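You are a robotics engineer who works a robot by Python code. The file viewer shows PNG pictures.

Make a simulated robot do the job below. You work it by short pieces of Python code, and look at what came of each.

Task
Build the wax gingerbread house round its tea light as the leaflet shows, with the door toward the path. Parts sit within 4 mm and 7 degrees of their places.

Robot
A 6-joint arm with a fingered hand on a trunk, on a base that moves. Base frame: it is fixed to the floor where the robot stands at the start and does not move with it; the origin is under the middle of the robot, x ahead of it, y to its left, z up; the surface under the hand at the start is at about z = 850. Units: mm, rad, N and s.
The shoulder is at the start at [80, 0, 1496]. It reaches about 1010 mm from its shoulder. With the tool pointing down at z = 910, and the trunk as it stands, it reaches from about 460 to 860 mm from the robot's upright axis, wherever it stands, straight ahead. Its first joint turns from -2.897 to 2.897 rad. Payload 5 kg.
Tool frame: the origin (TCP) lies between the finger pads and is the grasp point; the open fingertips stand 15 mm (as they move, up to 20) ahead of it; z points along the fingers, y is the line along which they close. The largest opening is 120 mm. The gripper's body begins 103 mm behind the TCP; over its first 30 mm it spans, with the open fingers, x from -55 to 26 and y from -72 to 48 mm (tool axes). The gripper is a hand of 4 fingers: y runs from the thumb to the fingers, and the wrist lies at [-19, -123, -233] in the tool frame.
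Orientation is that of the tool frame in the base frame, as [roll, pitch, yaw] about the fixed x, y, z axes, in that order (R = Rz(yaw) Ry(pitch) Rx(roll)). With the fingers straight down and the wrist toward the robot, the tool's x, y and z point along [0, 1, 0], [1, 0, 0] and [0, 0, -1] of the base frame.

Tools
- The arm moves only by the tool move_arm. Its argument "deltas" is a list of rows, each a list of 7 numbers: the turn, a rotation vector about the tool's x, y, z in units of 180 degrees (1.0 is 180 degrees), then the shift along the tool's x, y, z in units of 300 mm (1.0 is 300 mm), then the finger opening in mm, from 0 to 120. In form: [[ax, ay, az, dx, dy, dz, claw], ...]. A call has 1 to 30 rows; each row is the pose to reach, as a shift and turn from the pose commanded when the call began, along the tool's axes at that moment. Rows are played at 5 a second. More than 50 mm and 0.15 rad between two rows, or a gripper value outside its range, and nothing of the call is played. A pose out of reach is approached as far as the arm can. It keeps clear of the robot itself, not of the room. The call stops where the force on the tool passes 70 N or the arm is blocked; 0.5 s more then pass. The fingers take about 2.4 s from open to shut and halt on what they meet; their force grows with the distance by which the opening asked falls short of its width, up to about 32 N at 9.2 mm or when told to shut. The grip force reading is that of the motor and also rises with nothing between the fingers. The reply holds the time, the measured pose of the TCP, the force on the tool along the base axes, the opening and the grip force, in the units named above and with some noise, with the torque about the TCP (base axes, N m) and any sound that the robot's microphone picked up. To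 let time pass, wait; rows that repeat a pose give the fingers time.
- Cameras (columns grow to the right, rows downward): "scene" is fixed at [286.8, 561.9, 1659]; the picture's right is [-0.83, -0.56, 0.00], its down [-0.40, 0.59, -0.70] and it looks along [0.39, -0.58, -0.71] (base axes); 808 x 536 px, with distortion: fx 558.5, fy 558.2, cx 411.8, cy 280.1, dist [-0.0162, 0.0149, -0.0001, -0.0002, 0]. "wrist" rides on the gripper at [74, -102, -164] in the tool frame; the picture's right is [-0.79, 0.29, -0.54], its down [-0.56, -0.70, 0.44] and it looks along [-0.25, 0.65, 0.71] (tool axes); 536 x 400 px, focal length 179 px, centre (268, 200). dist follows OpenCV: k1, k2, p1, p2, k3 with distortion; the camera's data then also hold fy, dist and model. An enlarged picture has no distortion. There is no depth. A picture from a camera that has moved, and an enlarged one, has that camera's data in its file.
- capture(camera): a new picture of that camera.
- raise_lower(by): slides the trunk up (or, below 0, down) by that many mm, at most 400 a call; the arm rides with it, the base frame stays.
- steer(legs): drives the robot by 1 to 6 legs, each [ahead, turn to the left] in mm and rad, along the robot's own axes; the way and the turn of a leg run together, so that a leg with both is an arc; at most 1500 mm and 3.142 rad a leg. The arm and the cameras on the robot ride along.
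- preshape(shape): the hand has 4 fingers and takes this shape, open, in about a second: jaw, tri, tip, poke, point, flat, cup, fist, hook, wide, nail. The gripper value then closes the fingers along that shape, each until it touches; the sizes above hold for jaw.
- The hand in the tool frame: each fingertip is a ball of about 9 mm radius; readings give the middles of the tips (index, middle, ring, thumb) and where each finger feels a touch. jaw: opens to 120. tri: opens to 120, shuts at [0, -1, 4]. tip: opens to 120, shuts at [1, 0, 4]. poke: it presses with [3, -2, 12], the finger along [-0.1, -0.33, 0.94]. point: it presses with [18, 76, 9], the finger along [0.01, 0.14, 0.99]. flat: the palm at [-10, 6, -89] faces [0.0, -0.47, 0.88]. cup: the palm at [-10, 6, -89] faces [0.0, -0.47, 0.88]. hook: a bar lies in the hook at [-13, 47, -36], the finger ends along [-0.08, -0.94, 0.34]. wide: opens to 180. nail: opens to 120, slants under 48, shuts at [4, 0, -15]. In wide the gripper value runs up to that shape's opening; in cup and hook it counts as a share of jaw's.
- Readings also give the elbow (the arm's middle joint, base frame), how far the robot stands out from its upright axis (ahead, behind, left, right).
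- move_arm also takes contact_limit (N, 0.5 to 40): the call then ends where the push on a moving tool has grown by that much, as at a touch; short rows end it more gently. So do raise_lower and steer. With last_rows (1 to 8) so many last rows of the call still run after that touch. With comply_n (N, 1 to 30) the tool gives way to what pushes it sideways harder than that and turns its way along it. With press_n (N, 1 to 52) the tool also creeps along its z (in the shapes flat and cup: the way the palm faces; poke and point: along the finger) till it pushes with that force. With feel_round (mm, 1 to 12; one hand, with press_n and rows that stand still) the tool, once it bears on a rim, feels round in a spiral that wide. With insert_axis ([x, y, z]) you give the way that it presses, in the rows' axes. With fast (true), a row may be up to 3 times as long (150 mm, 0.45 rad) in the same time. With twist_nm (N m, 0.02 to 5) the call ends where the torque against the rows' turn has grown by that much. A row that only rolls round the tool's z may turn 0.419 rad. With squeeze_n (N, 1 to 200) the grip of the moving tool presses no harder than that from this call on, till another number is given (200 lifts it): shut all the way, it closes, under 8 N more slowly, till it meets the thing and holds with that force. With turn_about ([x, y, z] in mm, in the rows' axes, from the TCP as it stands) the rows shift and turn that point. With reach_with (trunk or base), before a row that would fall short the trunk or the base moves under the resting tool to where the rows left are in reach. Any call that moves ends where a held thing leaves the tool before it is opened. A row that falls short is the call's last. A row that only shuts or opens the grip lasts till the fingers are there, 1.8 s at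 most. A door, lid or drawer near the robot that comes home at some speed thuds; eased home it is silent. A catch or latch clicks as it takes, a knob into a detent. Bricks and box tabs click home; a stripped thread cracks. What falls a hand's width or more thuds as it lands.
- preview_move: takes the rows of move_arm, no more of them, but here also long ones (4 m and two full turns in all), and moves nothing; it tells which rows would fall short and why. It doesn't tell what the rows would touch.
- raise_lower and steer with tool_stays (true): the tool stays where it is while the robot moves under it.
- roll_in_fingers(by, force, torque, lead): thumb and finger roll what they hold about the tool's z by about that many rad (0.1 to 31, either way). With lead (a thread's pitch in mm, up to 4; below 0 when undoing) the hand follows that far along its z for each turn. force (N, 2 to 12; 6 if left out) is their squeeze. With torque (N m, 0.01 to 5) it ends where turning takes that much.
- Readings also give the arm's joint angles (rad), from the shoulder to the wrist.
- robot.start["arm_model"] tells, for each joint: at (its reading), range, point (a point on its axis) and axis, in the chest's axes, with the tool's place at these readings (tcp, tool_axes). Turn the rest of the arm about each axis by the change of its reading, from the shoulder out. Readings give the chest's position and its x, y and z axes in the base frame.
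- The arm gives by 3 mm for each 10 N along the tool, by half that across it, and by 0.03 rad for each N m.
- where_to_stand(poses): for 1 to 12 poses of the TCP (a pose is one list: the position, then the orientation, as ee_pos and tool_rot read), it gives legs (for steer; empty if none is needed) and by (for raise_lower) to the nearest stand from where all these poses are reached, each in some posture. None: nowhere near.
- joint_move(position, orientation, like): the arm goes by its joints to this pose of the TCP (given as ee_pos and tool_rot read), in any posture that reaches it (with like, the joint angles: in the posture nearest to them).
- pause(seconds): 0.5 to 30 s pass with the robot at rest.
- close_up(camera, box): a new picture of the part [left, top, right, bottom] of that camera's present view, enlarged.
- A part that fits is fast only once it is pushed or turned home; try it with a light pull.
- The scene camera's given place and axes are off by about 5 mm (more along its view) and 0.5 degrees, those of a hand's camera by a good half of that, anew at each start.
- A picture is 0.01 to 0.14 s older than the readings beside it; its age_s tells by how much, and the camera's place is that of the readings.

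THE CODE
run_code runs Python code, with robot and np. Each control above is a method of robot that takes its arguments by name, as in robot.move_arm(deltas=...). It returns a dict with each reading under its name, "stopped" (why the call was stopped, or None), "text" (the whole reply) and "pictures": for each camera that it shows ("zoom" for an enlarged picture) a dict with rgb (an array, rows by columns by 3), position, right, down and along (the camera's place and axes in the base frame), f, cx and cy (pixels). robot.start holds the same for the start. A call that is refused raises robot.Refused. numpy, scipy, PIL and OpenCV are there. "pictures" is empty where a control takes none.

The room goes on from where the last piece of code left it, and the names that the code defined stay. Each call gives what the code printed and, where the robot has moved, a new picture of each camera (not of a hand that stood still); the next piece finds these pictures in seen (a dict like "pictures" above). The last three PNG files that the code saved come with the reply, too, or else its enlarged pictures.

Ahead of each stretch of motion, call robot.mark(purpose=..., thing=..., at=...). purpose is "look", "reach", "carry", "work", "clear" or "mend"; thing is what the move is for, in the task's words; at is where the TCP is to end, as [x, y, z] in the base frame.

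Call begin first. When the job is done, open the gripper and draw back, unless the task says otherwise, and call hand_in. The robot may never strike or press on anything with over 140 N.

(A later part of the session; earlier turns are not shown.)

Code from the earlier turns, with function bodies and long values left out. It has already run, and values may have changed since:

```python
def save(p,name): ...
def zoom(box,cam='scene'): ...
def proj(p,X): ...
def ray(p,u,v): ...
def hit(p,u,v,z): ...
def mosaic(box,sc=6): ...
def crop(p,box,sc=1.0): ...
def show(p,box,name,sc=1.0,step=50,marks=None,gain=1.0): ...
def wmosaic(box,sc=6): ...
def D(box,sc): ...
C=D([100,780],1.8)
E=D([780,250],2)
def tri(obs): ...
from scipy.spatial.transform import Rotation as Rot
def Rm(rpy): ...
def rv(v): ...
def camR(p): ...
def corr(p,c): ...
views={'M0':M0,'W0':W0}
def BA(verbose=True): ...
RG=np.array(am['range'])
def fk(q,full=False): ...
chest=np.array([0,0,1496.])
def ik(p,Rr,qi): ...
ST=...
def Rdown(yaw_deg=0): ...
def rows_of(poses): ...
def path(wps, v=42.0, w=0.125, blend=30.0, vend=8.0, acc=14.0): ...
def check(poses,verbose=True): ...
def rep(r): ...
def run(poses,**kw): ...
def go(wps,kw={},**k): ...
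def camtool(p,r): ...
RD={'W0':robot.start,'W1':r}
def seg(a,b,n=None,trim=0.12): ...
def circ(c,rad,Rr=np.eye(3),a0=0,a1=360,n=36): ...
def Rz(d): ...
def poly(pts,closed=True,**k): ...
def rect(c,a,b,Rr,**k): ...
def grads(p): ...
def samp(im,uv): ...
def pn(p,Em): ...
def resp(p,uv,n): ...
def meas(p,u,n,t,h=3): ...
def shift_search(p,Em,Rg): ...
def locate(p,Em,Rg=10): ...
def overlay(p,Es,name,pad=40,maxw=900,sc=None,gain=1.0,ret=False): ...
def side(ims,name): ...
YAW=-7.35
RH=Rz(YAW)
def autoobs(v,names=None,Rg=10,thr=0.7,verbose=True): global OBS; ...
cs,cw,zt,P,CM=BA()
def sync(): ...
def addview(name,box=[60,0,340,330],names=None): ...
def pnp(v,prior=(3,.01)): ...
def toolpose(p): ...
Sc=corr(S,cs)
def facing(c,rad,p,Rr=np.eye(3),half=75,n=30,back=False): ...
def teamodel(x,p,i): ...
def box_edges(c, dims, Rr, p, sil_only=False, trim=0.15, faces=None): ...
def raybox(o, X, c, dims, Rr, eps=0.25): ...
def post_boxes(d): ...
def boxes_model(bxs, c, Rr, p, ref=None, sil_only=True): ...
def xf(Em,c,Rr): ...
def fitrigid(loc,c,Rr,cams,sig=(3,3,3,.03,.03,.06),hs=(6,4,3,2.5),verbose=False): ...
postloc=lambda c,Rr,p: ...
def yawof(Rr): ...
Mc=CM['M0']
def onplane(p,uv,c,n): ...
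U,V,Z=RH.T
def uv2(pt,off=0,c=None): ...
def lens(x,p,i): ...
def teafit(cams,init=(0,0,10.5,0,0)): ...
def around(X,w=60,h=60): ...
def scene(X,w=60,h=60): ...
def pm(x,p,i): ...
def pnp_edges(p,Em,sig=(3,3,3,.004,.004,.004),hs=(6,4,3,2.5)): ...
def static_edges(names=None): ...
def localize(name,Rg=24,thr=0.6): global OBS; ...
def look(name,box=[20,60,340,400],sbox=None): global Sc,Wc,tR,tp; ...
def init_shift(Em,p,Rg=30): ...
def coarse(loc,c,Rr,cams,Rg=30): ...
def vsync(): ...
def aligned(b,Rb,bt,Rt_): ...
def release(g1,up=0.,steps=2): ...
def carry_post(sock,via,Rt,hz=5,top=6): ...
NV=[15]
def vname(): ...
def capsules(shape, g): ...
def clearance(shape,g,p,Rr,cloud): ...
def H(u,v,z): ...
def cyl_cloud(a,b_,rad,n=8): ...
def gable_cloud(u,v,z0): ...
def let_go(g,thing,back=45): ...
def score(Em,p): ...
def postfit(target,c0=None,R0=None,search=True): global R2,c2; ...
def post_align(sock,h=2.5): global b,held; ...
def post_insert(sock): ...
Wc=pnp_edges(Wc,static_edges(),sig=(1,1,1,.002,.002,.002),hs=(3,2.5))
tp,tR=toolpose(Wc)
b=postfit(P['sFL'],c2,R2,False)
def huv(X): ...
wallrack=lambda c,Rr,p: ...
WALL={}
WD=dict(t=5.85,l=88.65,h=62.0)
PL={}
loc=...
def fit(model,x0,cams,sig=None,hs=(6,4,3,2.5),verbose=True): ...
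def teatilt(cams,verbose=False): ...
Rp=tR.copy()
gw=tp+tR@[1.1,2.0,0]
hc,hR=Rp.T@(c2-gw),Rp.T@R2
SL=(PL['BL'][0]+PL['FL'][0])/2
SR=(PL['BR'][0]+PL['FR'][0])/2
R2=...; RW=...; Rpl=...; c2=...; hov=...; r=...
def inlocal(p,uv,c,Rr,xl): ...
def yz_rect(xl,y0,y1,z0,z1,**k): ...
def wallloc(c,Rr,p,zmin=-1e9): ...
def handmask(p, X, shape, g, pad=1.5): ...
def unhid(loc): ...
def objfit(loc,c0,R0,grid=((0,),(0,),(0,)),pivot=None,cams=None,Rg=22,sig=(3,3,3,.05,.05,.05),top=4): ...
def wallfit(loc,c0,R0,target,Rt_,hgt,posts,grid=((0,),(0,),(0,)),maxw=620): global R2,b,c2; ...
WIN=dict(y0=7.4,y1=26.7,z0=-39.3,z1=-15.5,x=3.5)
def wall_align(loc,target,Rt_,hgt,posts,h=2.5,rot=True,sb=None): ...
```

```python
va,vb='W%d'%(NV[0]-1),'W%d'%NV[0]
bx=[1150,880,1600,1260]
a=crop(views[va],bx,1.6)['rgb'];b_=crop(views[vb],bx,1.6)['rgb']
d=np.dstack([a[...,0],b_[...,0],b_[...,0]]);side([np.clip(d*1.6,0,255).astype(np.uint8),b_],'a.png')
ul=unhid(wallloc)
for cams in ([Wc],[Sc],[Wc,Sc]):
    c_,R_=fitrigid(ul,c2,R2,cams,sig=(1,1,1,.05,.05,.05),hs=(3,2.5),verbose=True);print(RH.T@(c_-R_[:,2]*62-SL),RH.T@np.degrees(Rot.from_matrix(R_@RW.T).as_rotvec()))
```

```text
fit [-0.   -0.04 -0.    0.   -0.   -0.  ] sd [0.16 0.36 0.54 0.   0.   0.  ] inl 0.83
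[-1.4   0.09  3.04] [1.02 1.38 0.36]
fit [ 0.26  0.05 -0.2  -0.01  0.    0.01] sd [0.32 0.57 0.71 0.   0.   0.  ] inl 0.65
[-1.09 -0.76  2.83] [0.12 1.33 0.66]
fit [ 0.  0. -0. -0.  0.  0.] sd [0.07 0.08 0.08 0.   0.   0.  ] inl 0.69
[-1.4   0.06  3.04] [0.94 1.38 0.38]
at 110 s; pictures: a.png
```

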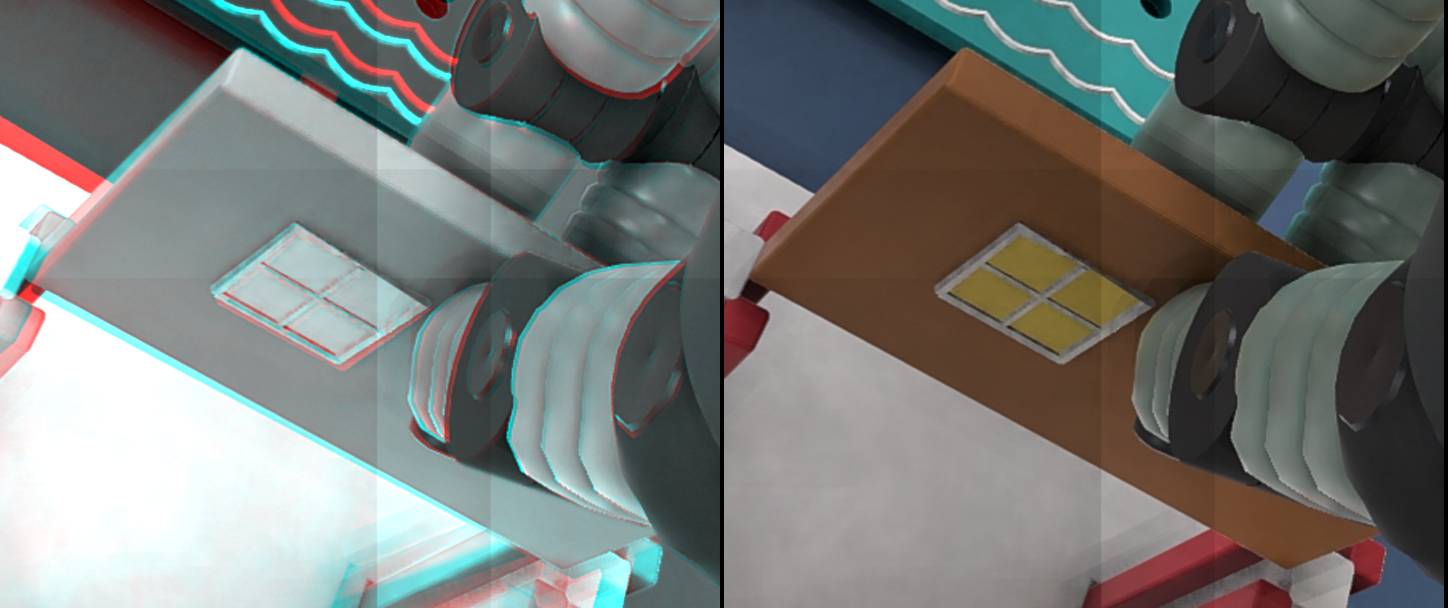

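```python
def wall_insert(loc,target,Rt_,hgt,posts,depth=62.3):
    h=(b-target)[2];held=(tR.T@(c2-tp),tR.T@R2)
    vsync();p1,R1=aligned(b,R2,target+[0,0,max(h-0.7,1.0)],R2);z0=tp[2];D_=depth+max(h-0.7,1.0)
    ds=[0,0.8,2.2,4.5]+list(np.arange(9,D_-4,5))+[D_-2.5,D_-1,D_+0.5,D_+2,D_+3.5]
    r=run([(p1+[0,0,-d],R1,0) for d in ds],contact_limit=3)
    look(vname(),sbox=around(target+[0,0,0],130,140));print('went down',z0-tp[2],'from',h)
    wallfit(loc,tp+tR@held[0],tR@held[1],target,Rt_,hgt,posts)
wall_align(wallloc,SL,RW,62,('BL','FL'),h=2)
e=RH.T@(b-SL)
if np.abs(e[:2]).max()<1.3 and np.degrees(Rot.from_matrix(R2@RW.T).magnitude())<1.3: wall_insert(wallloc,SL,RW,62,('BL','FL'))
```

```text
t 110.8 pos [600.2, 35.9, 1005.5] err [-0.2  1.4  0.4] [ 0.12 -0.24 -0.04] F [0.5, -0.4, 0.2] T [0.02, -0.02, 0.01] open 0.4 gf 8.8 
   | touch: [[12.0, 1.9, 5.0], [-11.1, 3.3, 4.0], -, [0.4, -3.9, 4.0]]
   | joints allow a turn about the tool's z of: [2.793, -0.175]
feat [('dot1', 0.1), ('dot2', 0.0), ('dot3', 0.1), ('h1b', 0.1), ('h1f', 0.1), ('h2b', 0.1), ('h2f', 0.0)] tool [ 600.64   35.05 1005.39] - ee [ 0.44 -0.85 -0.11]
fit [ 0.  0. -0. -0. -0.  0.] sd [0.08 0.08 0.09 0.   0.   0.  ] inl 0.69
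in tool [ 0.14  0.28 -6.25] bottom-target (u,v,z) [0.31 0.65 2.19] rot err deg (u,v,z) [ 0.04 -0.27 -0.15]
t 115.4 pos [599.7, 35.4, 940.1] err [0. 0. 0.] [0. 0. 0.] F [0.0, 0.2, 1.4] T [0.01, 0.02, 0.0] open 0.5 gf 8.9 STOP stopped in row 20: the force on the tool changed by as much as was asked; the commanded pose now lies on the row's line, as far along as the tool got
   | touch: [[11.3, 1.2, 4.5], [-11.5, 3.2, 4.8], -, [1.0, -4.8, 4.4]]
   | joints allow a turn about the tool's z of: [3.142, -0.698]
   | stopped in row 20: the force on the tool changed by as much as was asked; the commanded pose now lies on the row's line, as far along as the tool got
feat [('dot1', 0.1), ('dot2', 0.0), ('dot3', 0.1), ('h1b', 0.2), ('h1f', 0.2), ('h2b', 0.1), ('h2f', 0.1)] tool [599.93  34.47 940.95] - ee [ 0.23 -0.93  0.85]
went down 64.43517269578899 from 2.191246233637912
fit [ 0.    0.   -0.01 -0.    0.   -0.  ] sd [0.08 0.1  0.1  0.   0.   0.  ] inl 0.53
in tool [ 0.17  0.79 -6.3 ] bottom-target (u,v,z) [  0.11  -0.52 -62.16] rot err deg (u,v,z) [-0.91 -0.67  1.25]
at 115 s; pictures: scene, wrist, a.png
```

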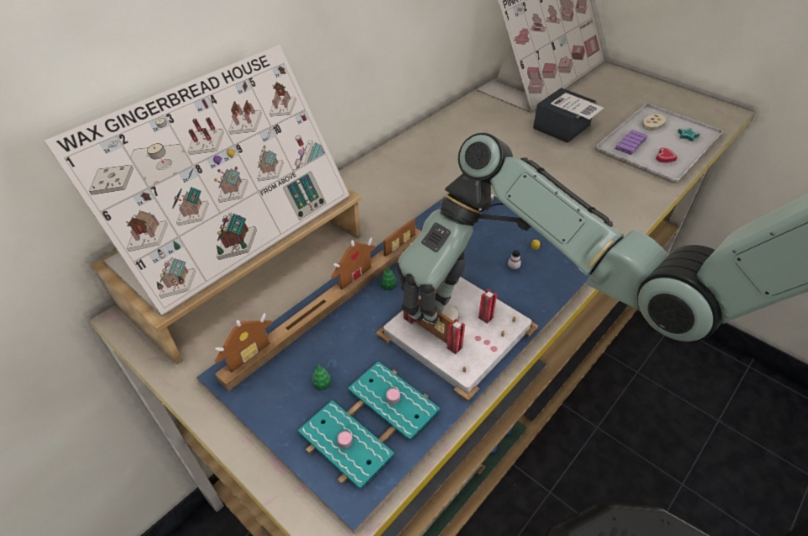

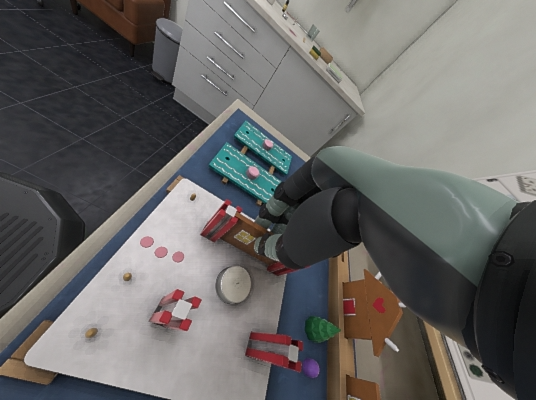

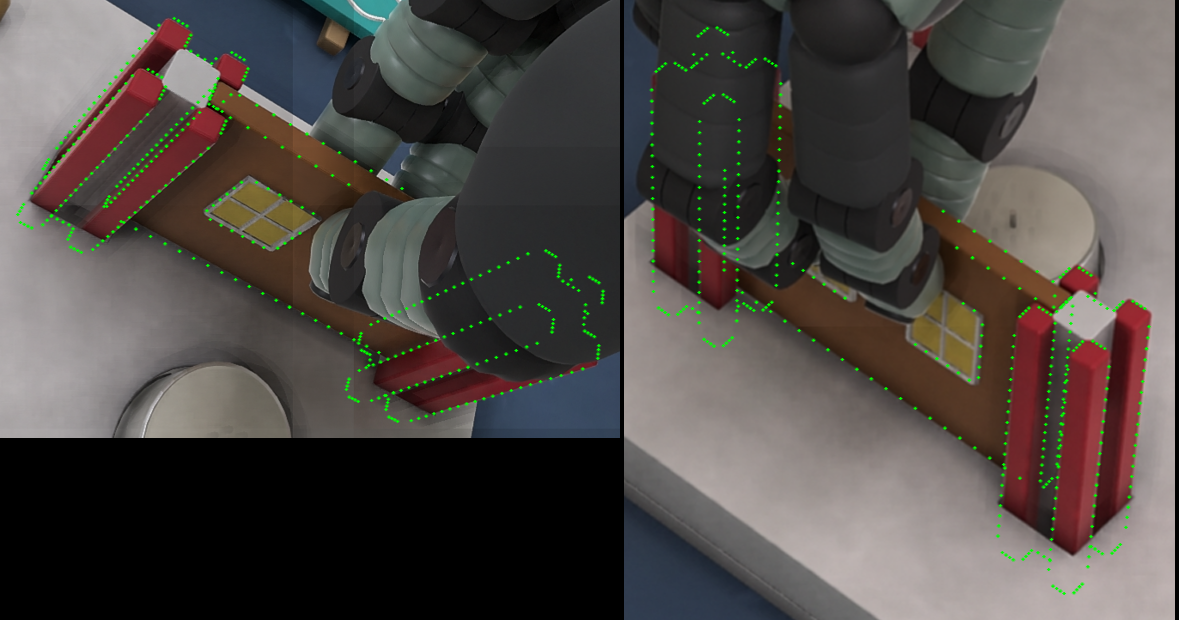

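```python
r=let_go(24,'side wall');p0=tp.copy();R0=tR.copy()
c,Rr=WALL['R'];Rp=Rdown(YAW);gw=c+[0,0,-5]+0.8*U
robot.mark(purpose='reach',thing='side wall',at=gw.tolist())
r=go([(p0+[0,0,55],R0,26),(gw+[-15,8,75],Rp,26),(gw+[0,0,35],Rp,26),(gw,Rp,26)],blend=25);print(r['fingertips'])
look(vname(),[20,30,340,400],[370,235,530,385])
c2,R2=fitrigid(unhid(wallrack),coarse(unhid(wallrack),c,Rr,[Wc],18),Rr,[Wc],sig=(2,2,1,.005,.005,.005),verbose=True);print(tR.T@(c2-tp),c2-c)
for s in PL:
    PL[s]=fitrigid(loc,P['s'+s]+[0,0,62.3],RH,[Sc],sig=(1,1,.1,.02,.02,.03));print(s,RH.T@(PL[s][0]-P['s'+s]),np.degrees(Rot.from_matrix(RH.T@PL[s][1]).as_rotvec()))
x=teatilt([Sc],True);print('tea',RH.T@(x[:3]-P['sWell']),np.degrees(x[3:]))
side([overlay(Wc,[xf(wallrack(c2,R2,Wc),c2,R2)],'b.png',maxw=500,pad=60,ret=True),overlay(Sc,[xf(loc(*PL[s],Sc),*PL[s]) for s in PL]+[circ(x[:3],18.1,rv(x[3]*U+x[4]*V))],'a.png',maxw=600,ret=True)],'a.png')
```

```text
t 117.0 pos [599.9, 35.4, 939.7] err [-0.   0.9 -1.3] [ 0.09 -0.03  0.09] F [-1.1, -0.2, 1.1] T [0.02, 0.01, 0.0] open 22.7 gf 0.0 
   | mean force: [0.18, -0.14, 0.48]
   | joints allow a turn about the tool's z of: [3.142, -0.698]
t 121.4 pos [778.8, -118.9, 918.8] err [-0.7  1.4 -1.5] [ 0.08 -0.28  0.03] F [-1.1, -0.9, -0.3] T [-0.03, 0.01, 0.03] open 24.5 gf 0.0 
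   | joints allow a turn about the tool's z of: [1.222, -0.873]
[[12.6, 22.1, 5.0], [-11.5, 22.2, 5.0], [-32.9, -9.0, -66.2], [0.3, -23.3, 3.6]]
feat [('rh1', 0.0)] tool [ 780.74 -117.96  921.14] - ee [1.94 0.94 2.34]
fit [-0.45  0.13  0.75 -0.    0.   -0.  ] sd [0.42 0.2  0.68 0.   0.   0.  ] inl 0.67
[-1.26 -1.75 -4.89] [0.12 1.16 0.75]
BL [-0.26  0.01 62.3 ] [-0.44 -0.2  -0.05]
BR [-0.16  0.2  62.3 ] [-0.19 -0.2   0.69]
FL [-0.35  0.17 62.3 ] [0.11 0.04 0.84]
FR [-0.11  0.5  62.29] [-0.43 -0.21  0.55]
fit [596.27 -10.45 895.27  -0.     0.08] sd [0.1  0.2  0.15 0.01 0.01] inl 0.63
tea [ 1.37  0.25 10.1 ] [-0.02  4.73]
at 121 s; pictures: scene, wrist, a.png
```

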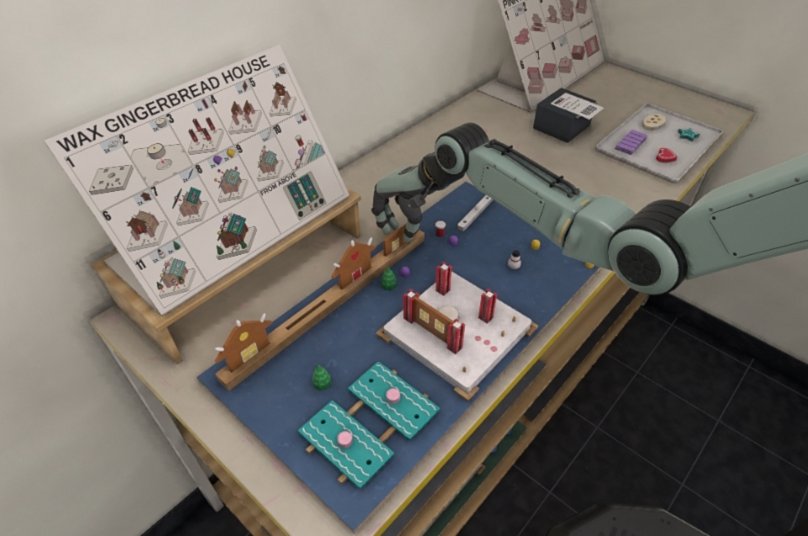

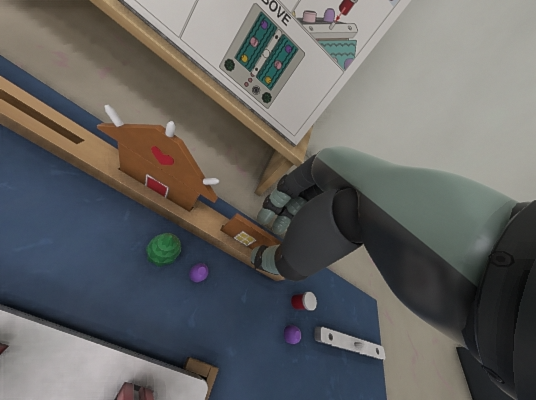

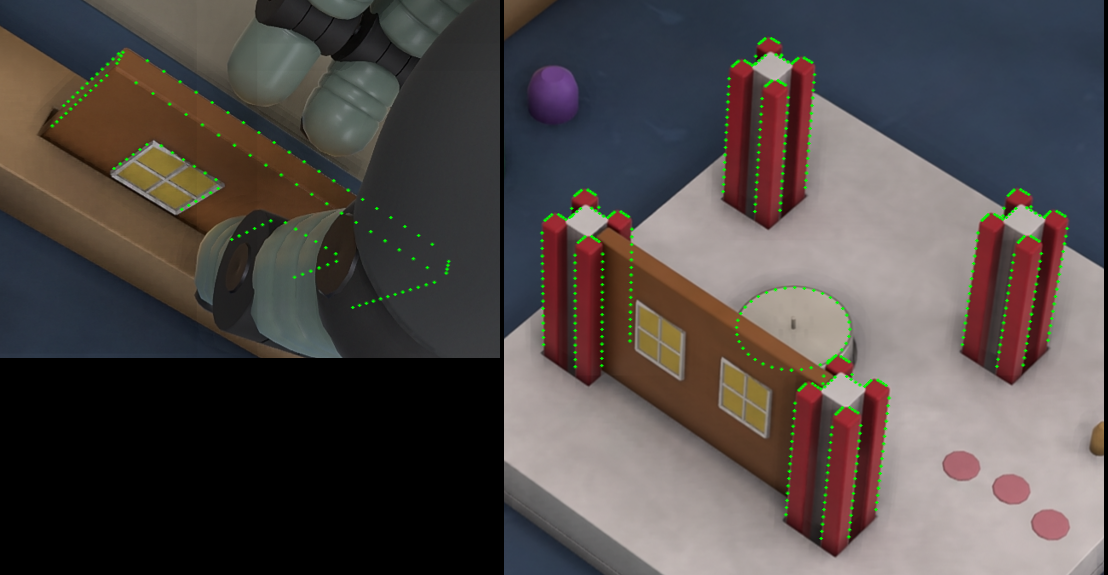

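```python
vsync();Rp=tR.copy();gw=tp+tR@[-0.8,-1.8,0]
r=run([(gw,Rp,18),(gw,Rp,0),(gw,Rp,0)],squeeze_n=9);print(r['fingertips'])
hc,hR=np.array([0,0.3,-6.3]),Rp.T@R2
SR=(PL['BR'][0]+PL['FR'][0])/2
if r['opening']<10 and r['grasp_force']>2:
    Rpl=rv(np.radians(2)*U)@Rz(89)@Rdown(YAW)
    hov=SR+[0,0,62+7]-Rpl@hc
    robot.mark(purpose='carry',thing='side wall',at=(hov-[0,0,69]).tolist())
    r=go([(gw+[0,0,50],Rp,0),(gw+[-45,5,105],Rz(18)@Rp,0),(hov+[0,0,18],Rpl,0),(hov,Rpl,0)],blend=16);print(r['fingertips'])
    look(vname(),sbox=around(SR+[0,0,40],130,140))
    wallfit(wallloc,tp+tR@hc,tR@hR,SR,RW,62,('BR','FR'),((0,),(-8,-4,0,4,8),(-3,0,3)))
```

```text
t 123.3 pos [777.7, -118.7, 920.9] err [-1.1 -0.2 -0.2] [-0.11  0.03 -0.04] F [0.9, 0.4, -0.5] T [0.04, -0.01, 0.02] open 1.4 gf 9.0 
   | mean force: [-0.1, 0.13, 0.74]
   | touch: [[11.0, 2.1, 4.6], [-11.8, 2.2, 4.4], -, [0.7, -4.4, 3.2]]
   | joints allow a turn about the tool's z of: [1.222, -0.873]
[[12.7, 7.6, 4.5], [-12.1, 8.5, 4.0], [-33.8, -8.0, -69.0], [-0.5, -12.4, 3.5]]
Traceback (most recent call last):
  File "code57", line 10, in <module>
    r=go([(gw+[0,0,50],Rp,0),(gw+[-45,5,105],Rz(18)@Rp,0),(hov+[0,0,18],Rpl,0),(hov,Rpl,0)],blend=16);print(r['fingertips'])
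  File "code8", line 61, in go
    assert w<1,('ik',w)
           ^^^
AssertionError: ('ik', np.float64(1.4481430739609114))
at 123 s; pictures: scene, wrist
```

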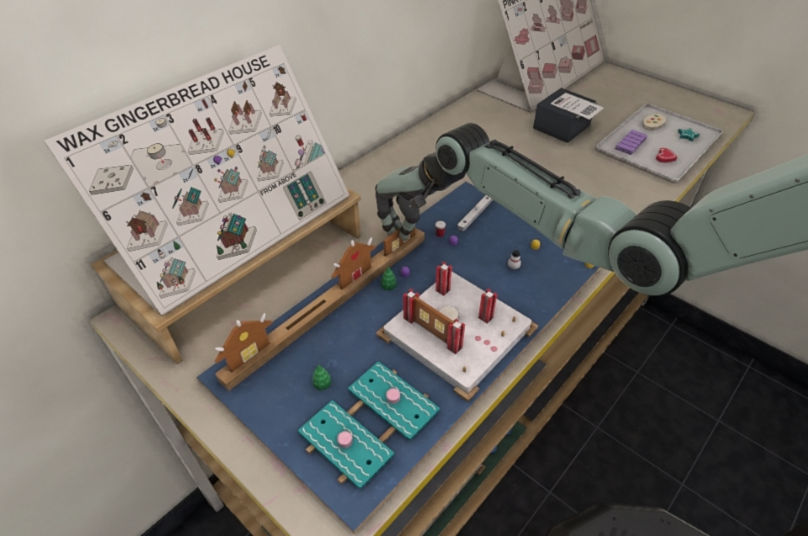

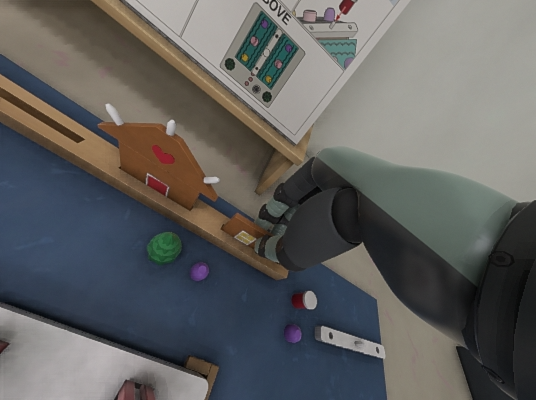

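```python
def margin(p,Rr):
    q,e=ik(np.array(p,float),Rr,[0.2,0.3,0,1.4,0.2,-1.3,-np.radians(yawof(Rr@Rdown(0).T))]);J=[0,1,3,4,5,6]
    m=np.minimum(q-RG[:,0],RG[:,1]-q)[J];return 'e%.0f m%.2f j%d elb%.2f'%(e,m.min(),J[m.argmin()],q[3])
T=lambda a:rv(np.radians(a)*U)
tests={'wallR':(hov+[0,0,18],Rpl),'gBpick':([826,253,945],Rdown(YAW)),'gBpl':(H(50,0,1050),Rdown(YAW)),'gDpl':(H(-50,0,1050),Rdown(YAW)),'roof1':([583,177,885],Rdown(YAW)),'roof2':([599,280,885],Rdown(YAW)),
'roofL':(H(0,70,1015),T(-41)@Rdown(YAW)),'roofR':(H(0,-70,1015),T(41)@Rdown(YAW)),'gumLF':(H(-50,60,1000),T(-41)@Rdown(YAW)),'gumRF':(H(-50,-60,1000),T(41)@Rdown(YAW)),
'pu2':([733,-74,875],Rdown(YAW)),'pu1':([702,-207,875],Rdown(YAW)),'y2':([441,-307,875],Rdown(YAW)),'ridge':([711,-317,875],Rdown(0)),'ridgepl':(H(0,0,1035),Rdown(83)),'ridgepl2':(H(0,0,1035),Rdown(-97)),'chim':([740,-214,885],Rdown(-7)),'chimpl':(H(0,0,1050),Rdown(-7)),
'tree1':([743,-31,885],Rdown(0)),'tree2':([704,213,885],Rdown(0)),'treeL':(H(-92,70,915),Rdown(83)),'treeR':(H(-92,-70,915),Rdown(83)),'treeL0':(H(-92,70,915),Rdown(-7))}
for k,(p_,R_) in tests.items():
    out=[]
    for hz in (1496,1526,1556):
        chest[2]=hz;out.append(margin(p_,R_))
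    print(k,' | '.join(out))
chest[2]=1496
```

```text
wallR e7 m0.00 j5 elb1.53 | e0 m0.04 j5 elb1.48 | e0 m0.10 j5 elb1.41
gBpick e0 m0.49 j3 elb0.53 | e3 m0.17 j3 elb0.21 | e16 m0.17 j3 elb0.21
gBpl e0 m0.45 j5 elb1.94 | e0 m0.53 j5 elb1.89 | e0 m0.61 j5 elb1.83
gDpl e0 m0.33 j3 elb2.23 | e0 m0.39 j3 elb2.18 | e0 m0.45 j3 elb2.12
roof1 e0 m0.80 j5 elb1.66 | e0 m0.88 j5 elb1.58 | e0 m0.97 j5 elb1.48
roof2 e0 m0.78 j5 elb1.45 | e0 m0.86 j5 elb1.36 | e0 m0.94 j5 elb1.26
roofL e0 m0.40 j5 elb1.70 | e0 m0.45 j5 elb1.63 | e0 m0.51 j5 elb1.56
roofR e0 m0.53 j5 elb1.77 | e0 m0.59 j5 elb1.70 | e0 m0.65 j5 elb1.62
gumLF e0 m0.37 j5 elb1.82 | e0 m0.42 j5 elb1.75 | e0 m0.48 j5 elb1.67
gumRF e0 m0.52 j5 elb1.88 | e0 m0.58 j5 elb1.81 | e0 m0.64 j5 elb1.73
pu2 e0 m1.05 j5 elb1.20 | e0 m1.06 j3 elb1.10 | e0 m0.94 j3 elb0.97
pu1 e0 m1.03 j5 elb1.18 | e0 m1.03 j3 elb1.07 | e0 m0.90 j3 elb0.94
y2 e0 m0.73 j5 elb1.71 | e0 m0.80 j5 elb1.62 | e0 m0.88 j5 elb1.53
ridge e0 m0.73 j3 elb0.76 | e0 m0.53 j3 elb0.56 | e5 m0.17 j3 elb0.21
ridgepl e3 m0.00 j5 elb1.58 | e0 m0.05 j5 elb1.52 | e0 m0.11 j5 elb1.46
ridgepl2 e44 m0.00 j5 elb1.63 | e27 m0.00 j5 elb1.57 | e9 m0.00 j5 elb1.51
chim e0 m0.98 j3 elb1.02 | e0 m0.86 j3 elb0.89 | e0 m0.70 j3 elb0.73
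chimpl e0 m0.40 j5 elb2.09 | e0 m0.49 j5 elb2.04 | e0 m0.58 j5 elb1.98
tree1 e0 m1.03 j5 elb1.20 | e0 m1.06 j3 elb1.10 | e0 m0.94 j3 elb0.97
tree2 e0 m0.98 j5 elb1.22 | e0 m1.07 j5 elb1.12 | e0 m0.97 j3 elb1.00
treeL e0 m0.23 j5 elb1.67 | e0 m0.30 j5 elb1.59 | e0 m0.37 j5 elb1.50
treeR e0 m0.06 j5 elb1.60 | e0 m0.13 j5 elb1.52 | e0 m0.20 j5 elb1.43
treeL0 e0 m0.56 j3 elb2.01 | e0 m0.64 j3 elb1.93 | e0 m0.72 j3 elb1.84
at 123 s; pictures: none, as the robot has not moved
```

```python
wps=[(gw+[0,0,50],Rp,0),(gw+[-45,5,102],Rz(18)@Rp,0),(hov+[0,0,8],Rpl,0),(hov,Rpl,0)]
ps=path(wps,blend=14);check(ps);print(margin(hov,Rpl))
print(robot.preview_move(deltas=rows_of(ps))['text'])
```

```text
rows 17 ikerr 0.00 maxdq 0.13 margin 0.00 [ 0.35  0.45  0.    1.5   0.74 -2.   -1.47]
e0 m0.01 j5 elb1.50
every row is in reach
fingertips at the last pose, as now bent (base frame): [[578.0, -46.0, 1004.0], [602.0, -49.0, 1005.0], [620.0, -71.0, 1077.0], [587.0, -68.0, 1005.0]]
at 123 s; pictures: scene, wrist
```

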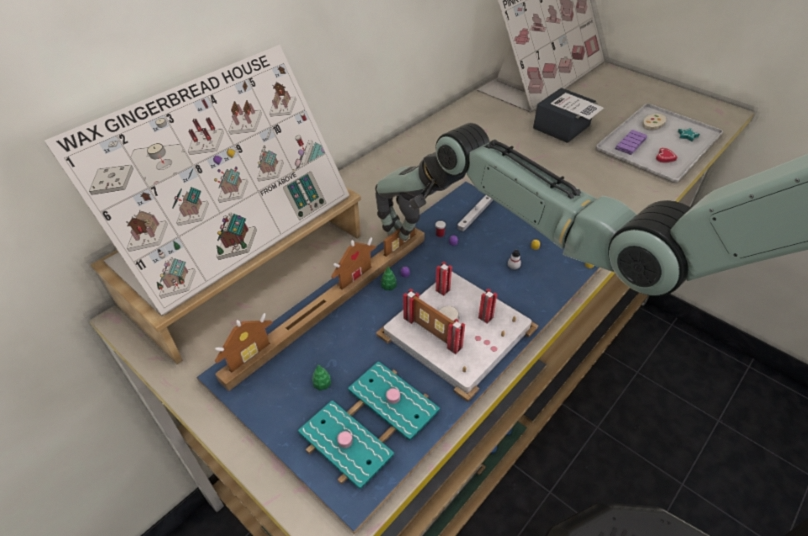

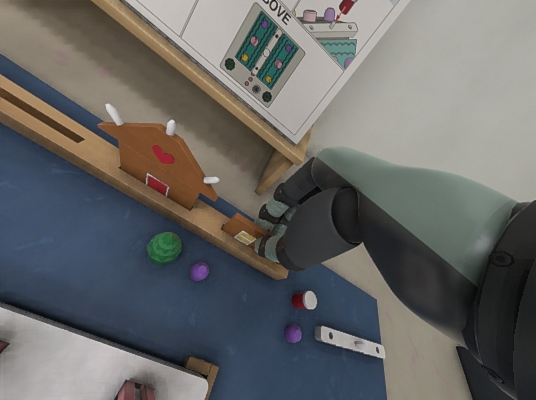

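```python
robot.mark(purpose='carry',thing='side wall',at=(hov-[0,0,69]).tolist())
r=robot.raise_lower(by=50);ST['p']=ST['p']+[0,0,50];rep(r);chest[2]=r['chest position'][2];print(chest)
r=go([(gw+[-40,5,105],Rz(15)@Rp,0),(hov+[0,0,16],Rpl,0),(hov,Rpl,0)],blend=16);print(r['fingertips'],r['chest position'])
look(vname(),sbox=around(SR+[0,0,40],130,140))
wallfit(wallloc,tp+tR@hc,tR@hR,SR,RW,62,('BR','FR'),((0,),(-8,-4,0,4,8),(-3,0,3)))
```

```text
t 124.5 pos [778.0, -120.0, 968.9] err [-0.8 -1.5 -2.2] [-0.1   0.09 -0.04] F [0.7, 0.3, 0.1] T [0.0, -0.02, 0.0] open 1.0 gf 9.4 
   | touch: [[11.7, 1.2, 5.3], [-11.7, 2.1, 3.7], -, [-0.4, -4.7, 3.9]]
[   0.     0.  1545.2]
t 128.1 pos [587.2, -55.4, 1009.3] err [-1.9 -0.3 -0.8] [-0.01  0.02 -0.22] F [-0.7, 0.5, -0.3] T [0.01, -0.01, 0.02] open 1.7 gf 9.0 
   | touch: [[10.9, 1.5, 5.1], [-11.5, 2.6, 4.1], -, [0.2, -4.1, 3.5]]
   | joints allow a turn about the tool's z of: [3.142, -0.175]
[[12.7, 7.6, 4.5], [-12.1, 8.5, 4.0], [-34.1, -5.3, -77.2], [-0.5, -12.4, 3.5]] [0.2, 0.3, 1545.2]
feat [('dot1', 0.0), ('dot2', 0.0), ('dot3', 0.1), ('h1b', 0.0), ('h1f', 0.1), ('h2b', 0.1), ('h2f', 0.1)] tool [ 587.71  -56.41 1009.79] - ee [ 0.51 -1.01  0.49]
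fit [-0.  0.  0.  0. -0.  0.] sd [0.07 0.09 0.08 0.   0.   0.  ] inl 0.73
in tool [-0.84 -0.7  -5.44] bottom-target (u,v,z) [-0.85 -2.15  5.76] rot err deg (u,v,z) [0.28 0.46 1.04]
at 128 s; pictures: scene, wrist, a.png
```

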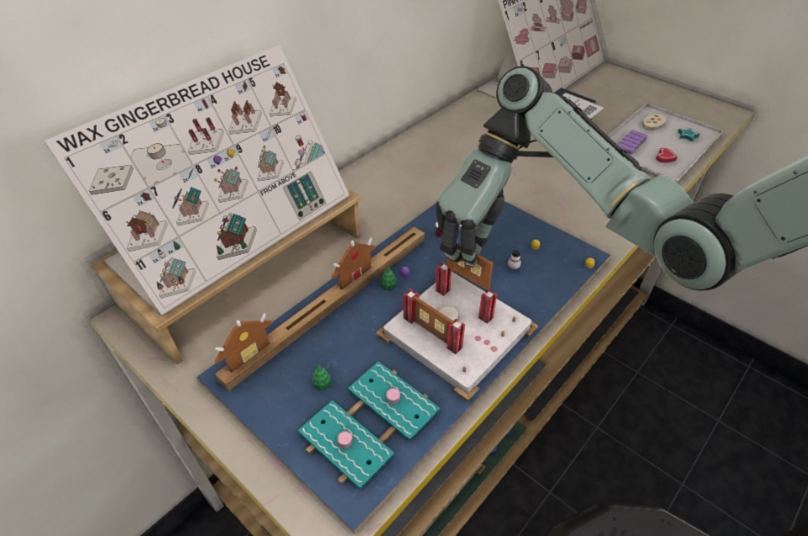

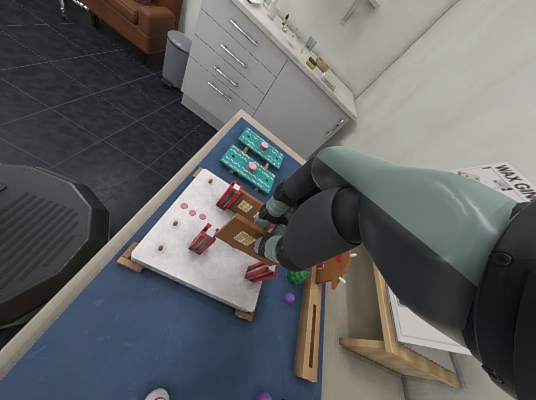

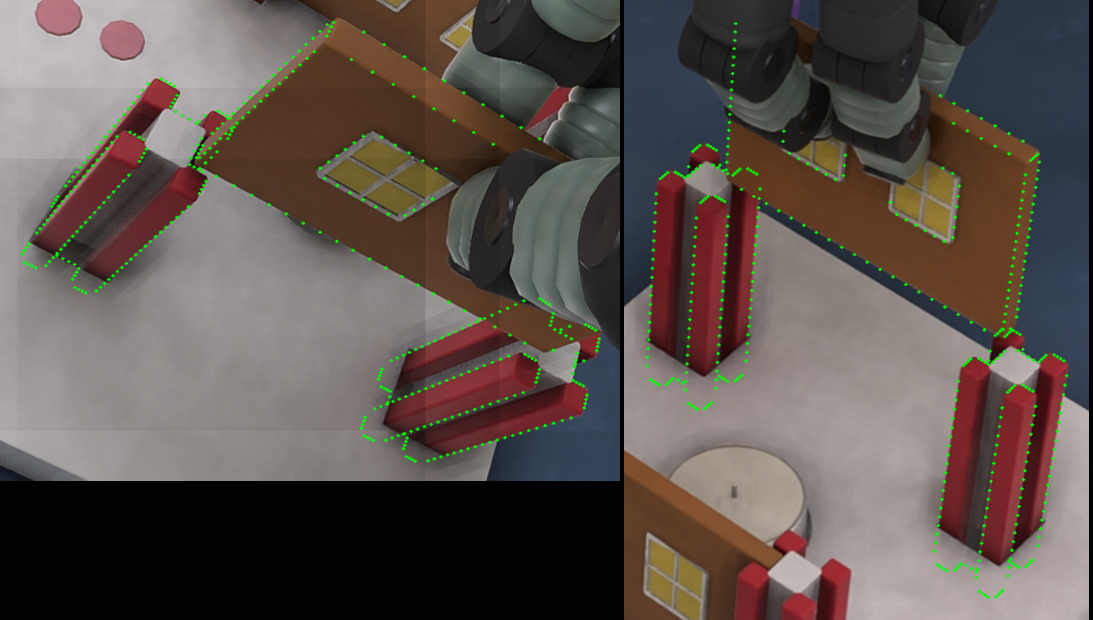

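```python
wall_align(wallloc,SR,RW,62,('BR','FR'),h=2.5)
```

```text
t 128.7 pos [588.0, -53.5, 1006.0] err [-0.4  0.5 -0.5] [-0.06  0.    0.07] F [-0.8, 0.5, -0.1] T [-0.02, 0.02, 0.02] open 1.7 gf 8.7 
   | touch: [[11.4, 1.1, 5.4], [-11.5, 2.4, 4.1], -, [1.0, -4.3, 4.1]]
   | joints allow a turn about the tool's z of: [3.142, -0.349]
feat [('dot1', 0.0), ('dot2', 0.0), ('dot3', 0.1), ('h1b', 0.1), ('h1f', 0.1), ('h2b', 0.0), ('h2f', 0.1)] tool [ 588.59  -54.69 1007.13] - ee [ 0.59 -1.19  1.13]
fit [ 0. -0.  0.  0.  0. -0.] sd [0.06 0.08 0.07 0.   0.   0.  ] inl 0.74
in tool [-0.89 -0.58 -5.19] bottom-target (u,v,z) [ 0.15 -0.55  2.86] rot err deg (u,v,z) [-0.08  0.15  0.09]
at 129 s; pictures: scene, wrist, a.png
```

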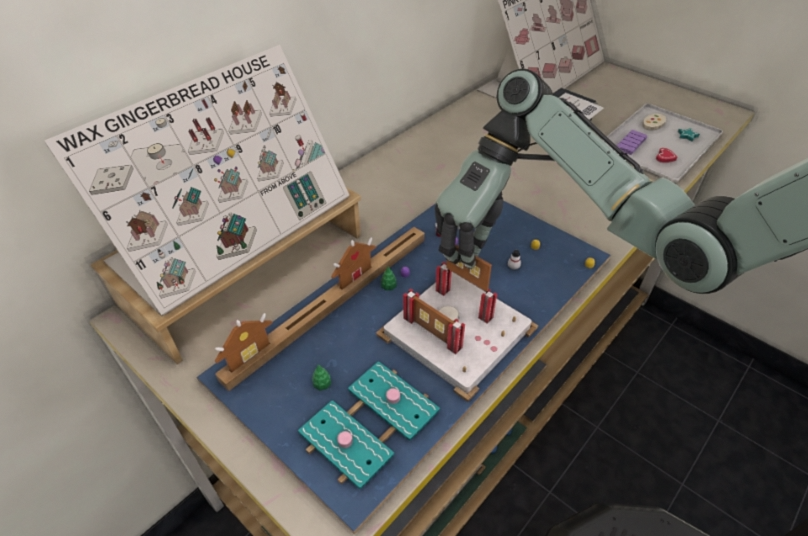

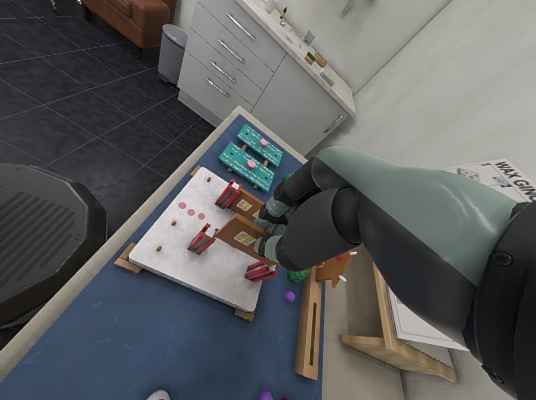

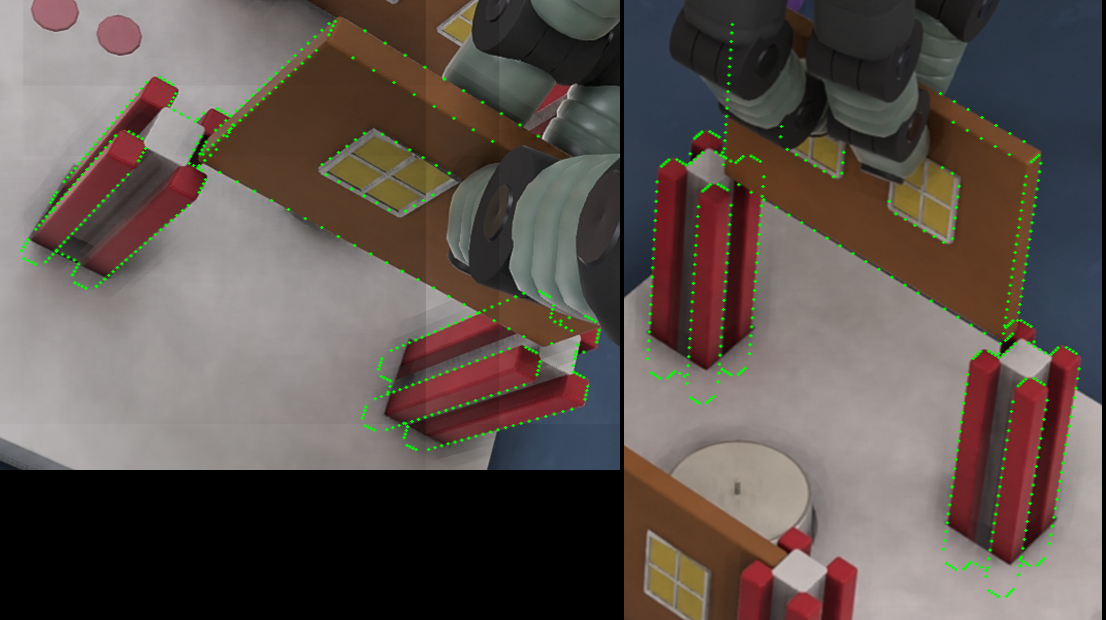

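```python
h=(b-SR)[2];held=(tR.T@(c2-tp),tR.T@R2)
vsync();p1,R1=aligned(b,R2,SR+[0,0,h-0.7],R2);z0=tp[2]
r=run([(p1+[0,0,-d],R1,0) for d in (0,1,3,6)],contact_limit=3)
if not r['stopped']:
    r=robot.raise_lower(by=-50,contact_limit=3);ST['p']=ST['p']+[0,0,-50];rep(r);chest[2]=r['chest position'][2];print(chest)
    if not r['stopped']:
        p2=ST['p'].copy();D_=62.3+h-0.7-56
        r=run([(p2+[0,0,-d],R1,0) for d in (D_-5,D_-3,D_-1.5,D_-0.3,D_+0.8,D_+2,D_+3)],contact_limit=2.5)
look(vname(),sbox=around(SR,130,140));print('went down',z0-tp[2],'from',h)
wallfit(wallloc,tp+tR@held[0],tR@held[1],SR,RW,62,('BR','FR'),maxw=500)
```

```text
t 129.9 pos [588.5, -53.2, 999.5] err [-0.   0.9 -0.9] [ 0.09 -0.1   0.06] F [0.2, 0.1, 0.0] T [-0.04, -0.01, 0.01] open 1.7 gf 9.2 
   | touch: [[10.5, 0.8, 5.1], [-11.6, 2.0, 4.1], -, [1.0, -4.1, 4.0]]
   | joints allow a turn about the tool's z of: [3.142, -0.349]
t 133.5 pos [588.3, -53.3, 949.0] err [-0.2  0.8 -1.4] [ 0.09 -0.1   0.06] F [-1.0, 0.2, -0.3] T [0.0, -0.02, -0.01] open 1.8 gf 8.7 
   | touch: [[11.1, 1.3, 4.9], [-11.7, 3.0, 4.0], -, [0.0, -4.7, 3.7]]
[   0.     0.  1497.9]
t 135.4 pos [588.6, -53.7, 940.1] err [0. 0. 0.] [0. 0. 0.] F [0.6, 0.4, 1.3] T [0.0, 0.0, 0.02] open 2.0 gf 9.4 STOP stopped in row 7: the force on the tool changed by as much as was asked; the commanded pose now lies on the row's line, as far along as the tool got
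   | touch: [[11.3, 0.9, 5.5], [-11.9, 2.3, 3.5], -, [0.2, -4.7, 2.9]]
   | joints allow a turn about the tool's z of: [3.142, -0.349]
   | stopped in row 7: the force on the tool changed by as much as was asked; the commanded pose now lies on the row's line, as far along as the tool got
feat [('dot1', 0.1), ('dot2', 0.0), ('dot3', 0.1), ('h1b', 0.1), ('h1f', 0.1), ('h2b', 0.1), ('h2f', 0.1)] tool [588.52 -54.66 941.8 ] - ee [-0.08 -0.96  1.7 ]
went down 65.32873289268616 from 2.8559329973363674
fit [-0. -0.  0.  0.  0. -0.] sd [0.08 0.1  0.09 0.   0.   0.  ] inl 0.51
in tool [-0.22 -0.45 -5.61] bottom-target (u,v,z) [  0.29  -0.97 -62.04] rot err deg (u,v,z) [-0.61 -0.66  1.24]
at 135 s; pictures: scene, wrist, a.png
```

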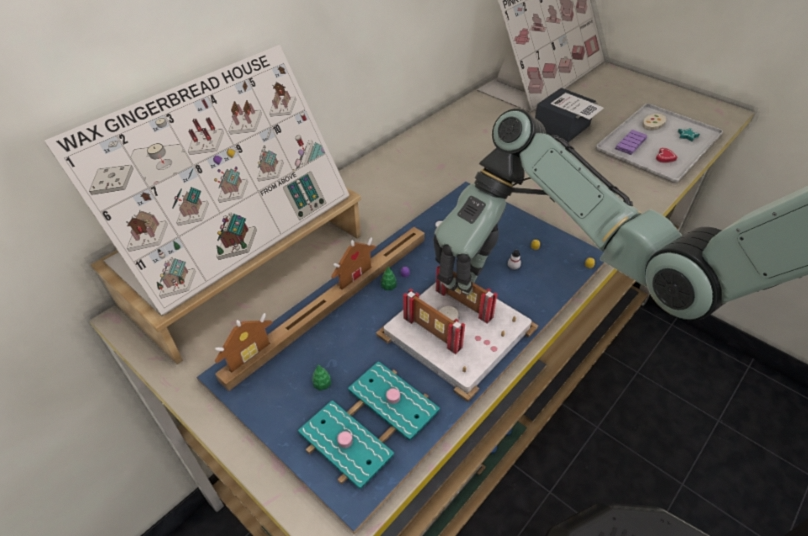

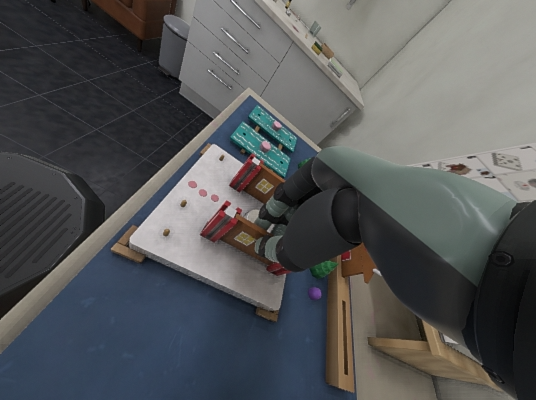

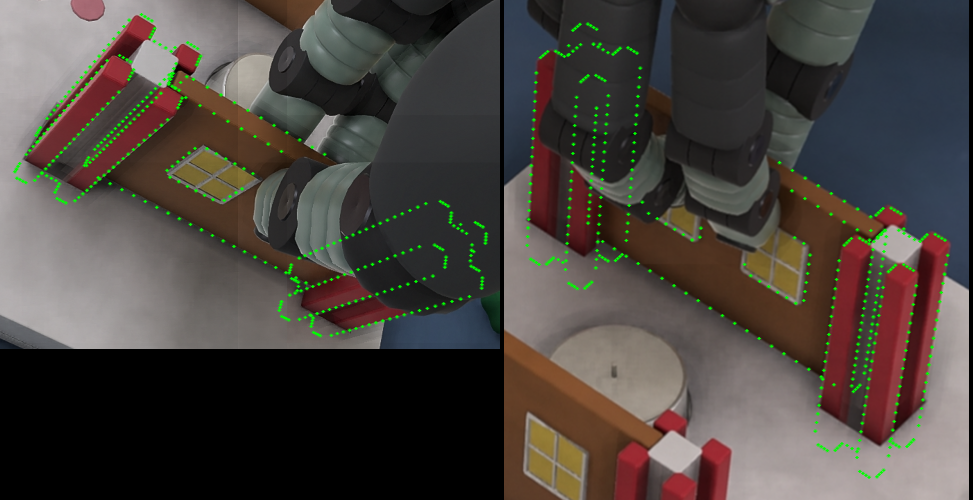

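```python
GP=dict(w=39.3,hs=62.3,we=56.3,wt=9.0,ht=105.3,t=5.85,py=37.6,pl=16.0,tl=11.8,pr=3.0)
def cyl_edges(a,b_,rad,cam,n=6,t0=0.12,t1=0.62):
    d=(b_-a)/np.linalg.norm(b_-a);s=np.cross(d,cam-a);s/=np.linalg.norm(s)
    return np.vstack([seg(a+(b_-a)*t0+k*rad*s,a+(b_-a)*t1+k*rad*s,n=n,trim=0) for k in (1,-1)])
def gable_pegs(G):
    sl=np.arctan2(G['ht']-G['hs'],G['we']-G['wt']);zp=G['ht']-(G['py']-G['wt'])*np.tan(sl)
    out={'T':(np.array([0,0,G['ht']]),np.array([0,0,1.]),G['tl'])}
    for k,s in (('L',1),('R',-1)): out[k]=(np.array([0,s*G['py'],zp]),np.array([0,s*np.sin(sl),np.cos(sl)]),G['pl'])
    return out
def gable_edges(G,cam,G0=None):
    G0=G0 or G
    mk=lambda G:[(G['w'],0),(G['w'],G['hs']),(G['we'],G['hs']),(G['wt'],G['ht']),(-G['wt'],G['ht']),(-G['we'],G['hs']),(-G['w'],G['hs']),(-G['w'],0)]
    pl,p0=mk(G),mk(G0);s=np.sign(cam[0]);out=[]
    for i in range(8):
        a,b_=np.array(pl[i]),np.array(pl[(i+1)%8]);a0,b0=np.array(p0[i]),np.array(p0[(i+1)%8]);nrm=np.array([b0[1]-a0[1],a0[0]-b0[0]])
        vis=nrm@(cam[1:]-a0)>0;n=int(np.clip(np.linalg.norm(b0-a0)/3,4,20))
        out.append(seg(np.r_[s*G['t']/2,a],np.r_[s*G['t']/2,b_],n=n,trim=0.1))
        if vis and i!=1 and i!=5: out.append(seg(np.r_[-s*G['t']/2,a],np.r_[-s*G['t']/2,b_],n=n,trim=0.1))
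    for k,(a,d,l) in gable_pegs(G).items(): out.append(cyl_edges(a,a+d*l,G['pr'],cam,n=8,t0=0.2,t1=0.65))
    return np.vstack(out)
def gableloc(c,Rr,p,zmin=-1e9):
    Em=gable_edges(GP,Rr.T@(p['position']-c));return Em[(Em[:,:3]@Rr.T+c)[:,2]>zmin]
gablerack=lambda c,Rr,p:gableloc(c,Rr,p,889)
print({v:RD[v]['time_s'] for v in RD})
GAB={}
keys=['w','hs','we','wt','ht','py','pr']
for k,v0,vs in (('B',290.4,['M0','W15','W23','W26','W27','W28']),('D',40,['M0','W0','W6','W10','W14','W33'])):
    cams=[CM[v] for v in vs];c=H(196.2,v0,863.3)
    camls=[RH.T@(p['position']-c) for p in cams];msk=[]
    for p,cl in zip(cams,camls):
        Em=gable_edges(GP,cl);u=proj(p,Em[:,:3]@RH.T+c);msk.append((Em[:,2]>26)&(u.min(1)>8)&(u[:,0]<p['rgb'].shape[1]-8)&(u[:,1]<p['rgb'].shape[0]-8))
    def gm(x,p,i): return xf(gable_edges({**GP,**dict(zip(keys,x[6:]))},camls[i],GP)[msk[i]],c+x[:3],rv(x[3:6])@RH)
    x=fit(gm,np.r_[np.zeros(6),[GP[q] for q in keys]],cams,[2,2,.1,.02,.005,.02,1,1,2,2,2,2,.5]);GAB[k]=(c+x[:3],rv(x[3:6])@RH);print(k,huv(GAB[k][0]),np.degrees(RH.T@x[3:6]),dict(zip(keys,x[6:].round(2))))
    side([overlay(cams[i],[gm(x,cams[i],i)],'',maxw=480,pad=25,ret=True) for i in (0,3,5)],'a.png' if k=='B' else 'b.png')
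```

```text
{'W0': 0.0, 'W1': 4.0, 'W2': 5.5, 'W3': 8.1, 'W4': 10.3, 'W5': 11.9, 'W6': 17.3, 'W7': 20.1, 'W8': 21.9, 'W9': 24.1, 'W10': 27.0, 'W11': 32.6, 'W12': 33.5, 'W13': 36.2, 'W14': 41.5, 'W15': 63.3, 'W16': 64.2, 'W17': 66.9, 'W18': 70.9, 'W19': 76.8, 'W20': 77.8, 'W21': 80.5, 'W22': 85.3, 'W23': 91.3, 'W24': 92.4, 'W25': 93.3, 'W26': 95.8, 'W27': 100.7, 'W28': 103.2, 'W29': 109.2, 'W30': 109.9, 'W31': 110.8, 'W32': 115.4, 'W33': 121.4, 'W34': 128.1, 'W35': 128.7, 'W36': 135.4}
fit [  0.46   0.53   0.01  -0.    -0.     0.    39.23  63.16  58.73   8.96 104.87  38.32   2.78] sd [0.16 0.06 0.1  0.   0.   0.   0.04 0.16 0.18 0.17 0.17 0.05 0.03] inl 0.61
B [196.58 290.98 863.31] [-0.09 -0.16  0.05] {'w': np.float64(39.23), 'hs': np.float64(63.16), 'we': np.float64(58.73), 'wt': np.float64(8.96), 'ht': np.float64(104.87), 'py': np.float64(38.32), 'pr': np.float64(2.78)}
fit [  0.31   0.89   0.01   0.01  -0.     0.01  39.58  63.54  59.21   8.08 105.47  38.83   2.81] sd [0.12 0.08 0.1  0.   0.   0.   0.05 0.14 0.19 0.2  0.15 0.06 0.02] inl 0.48
D [196.4   40.92 863.31] [0.36 0.04 0.44] {'w': np.float64(39.58), 'hs': np.float64(63.54), 'we': np.float64(59.21), 'wt': np.float64(8.08), 'ht': np.float64(105.47), 'py': np.float64(38.83), 'pr': np.float64(2.81)}
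at 135 s; pictures: a.png, b.png
```

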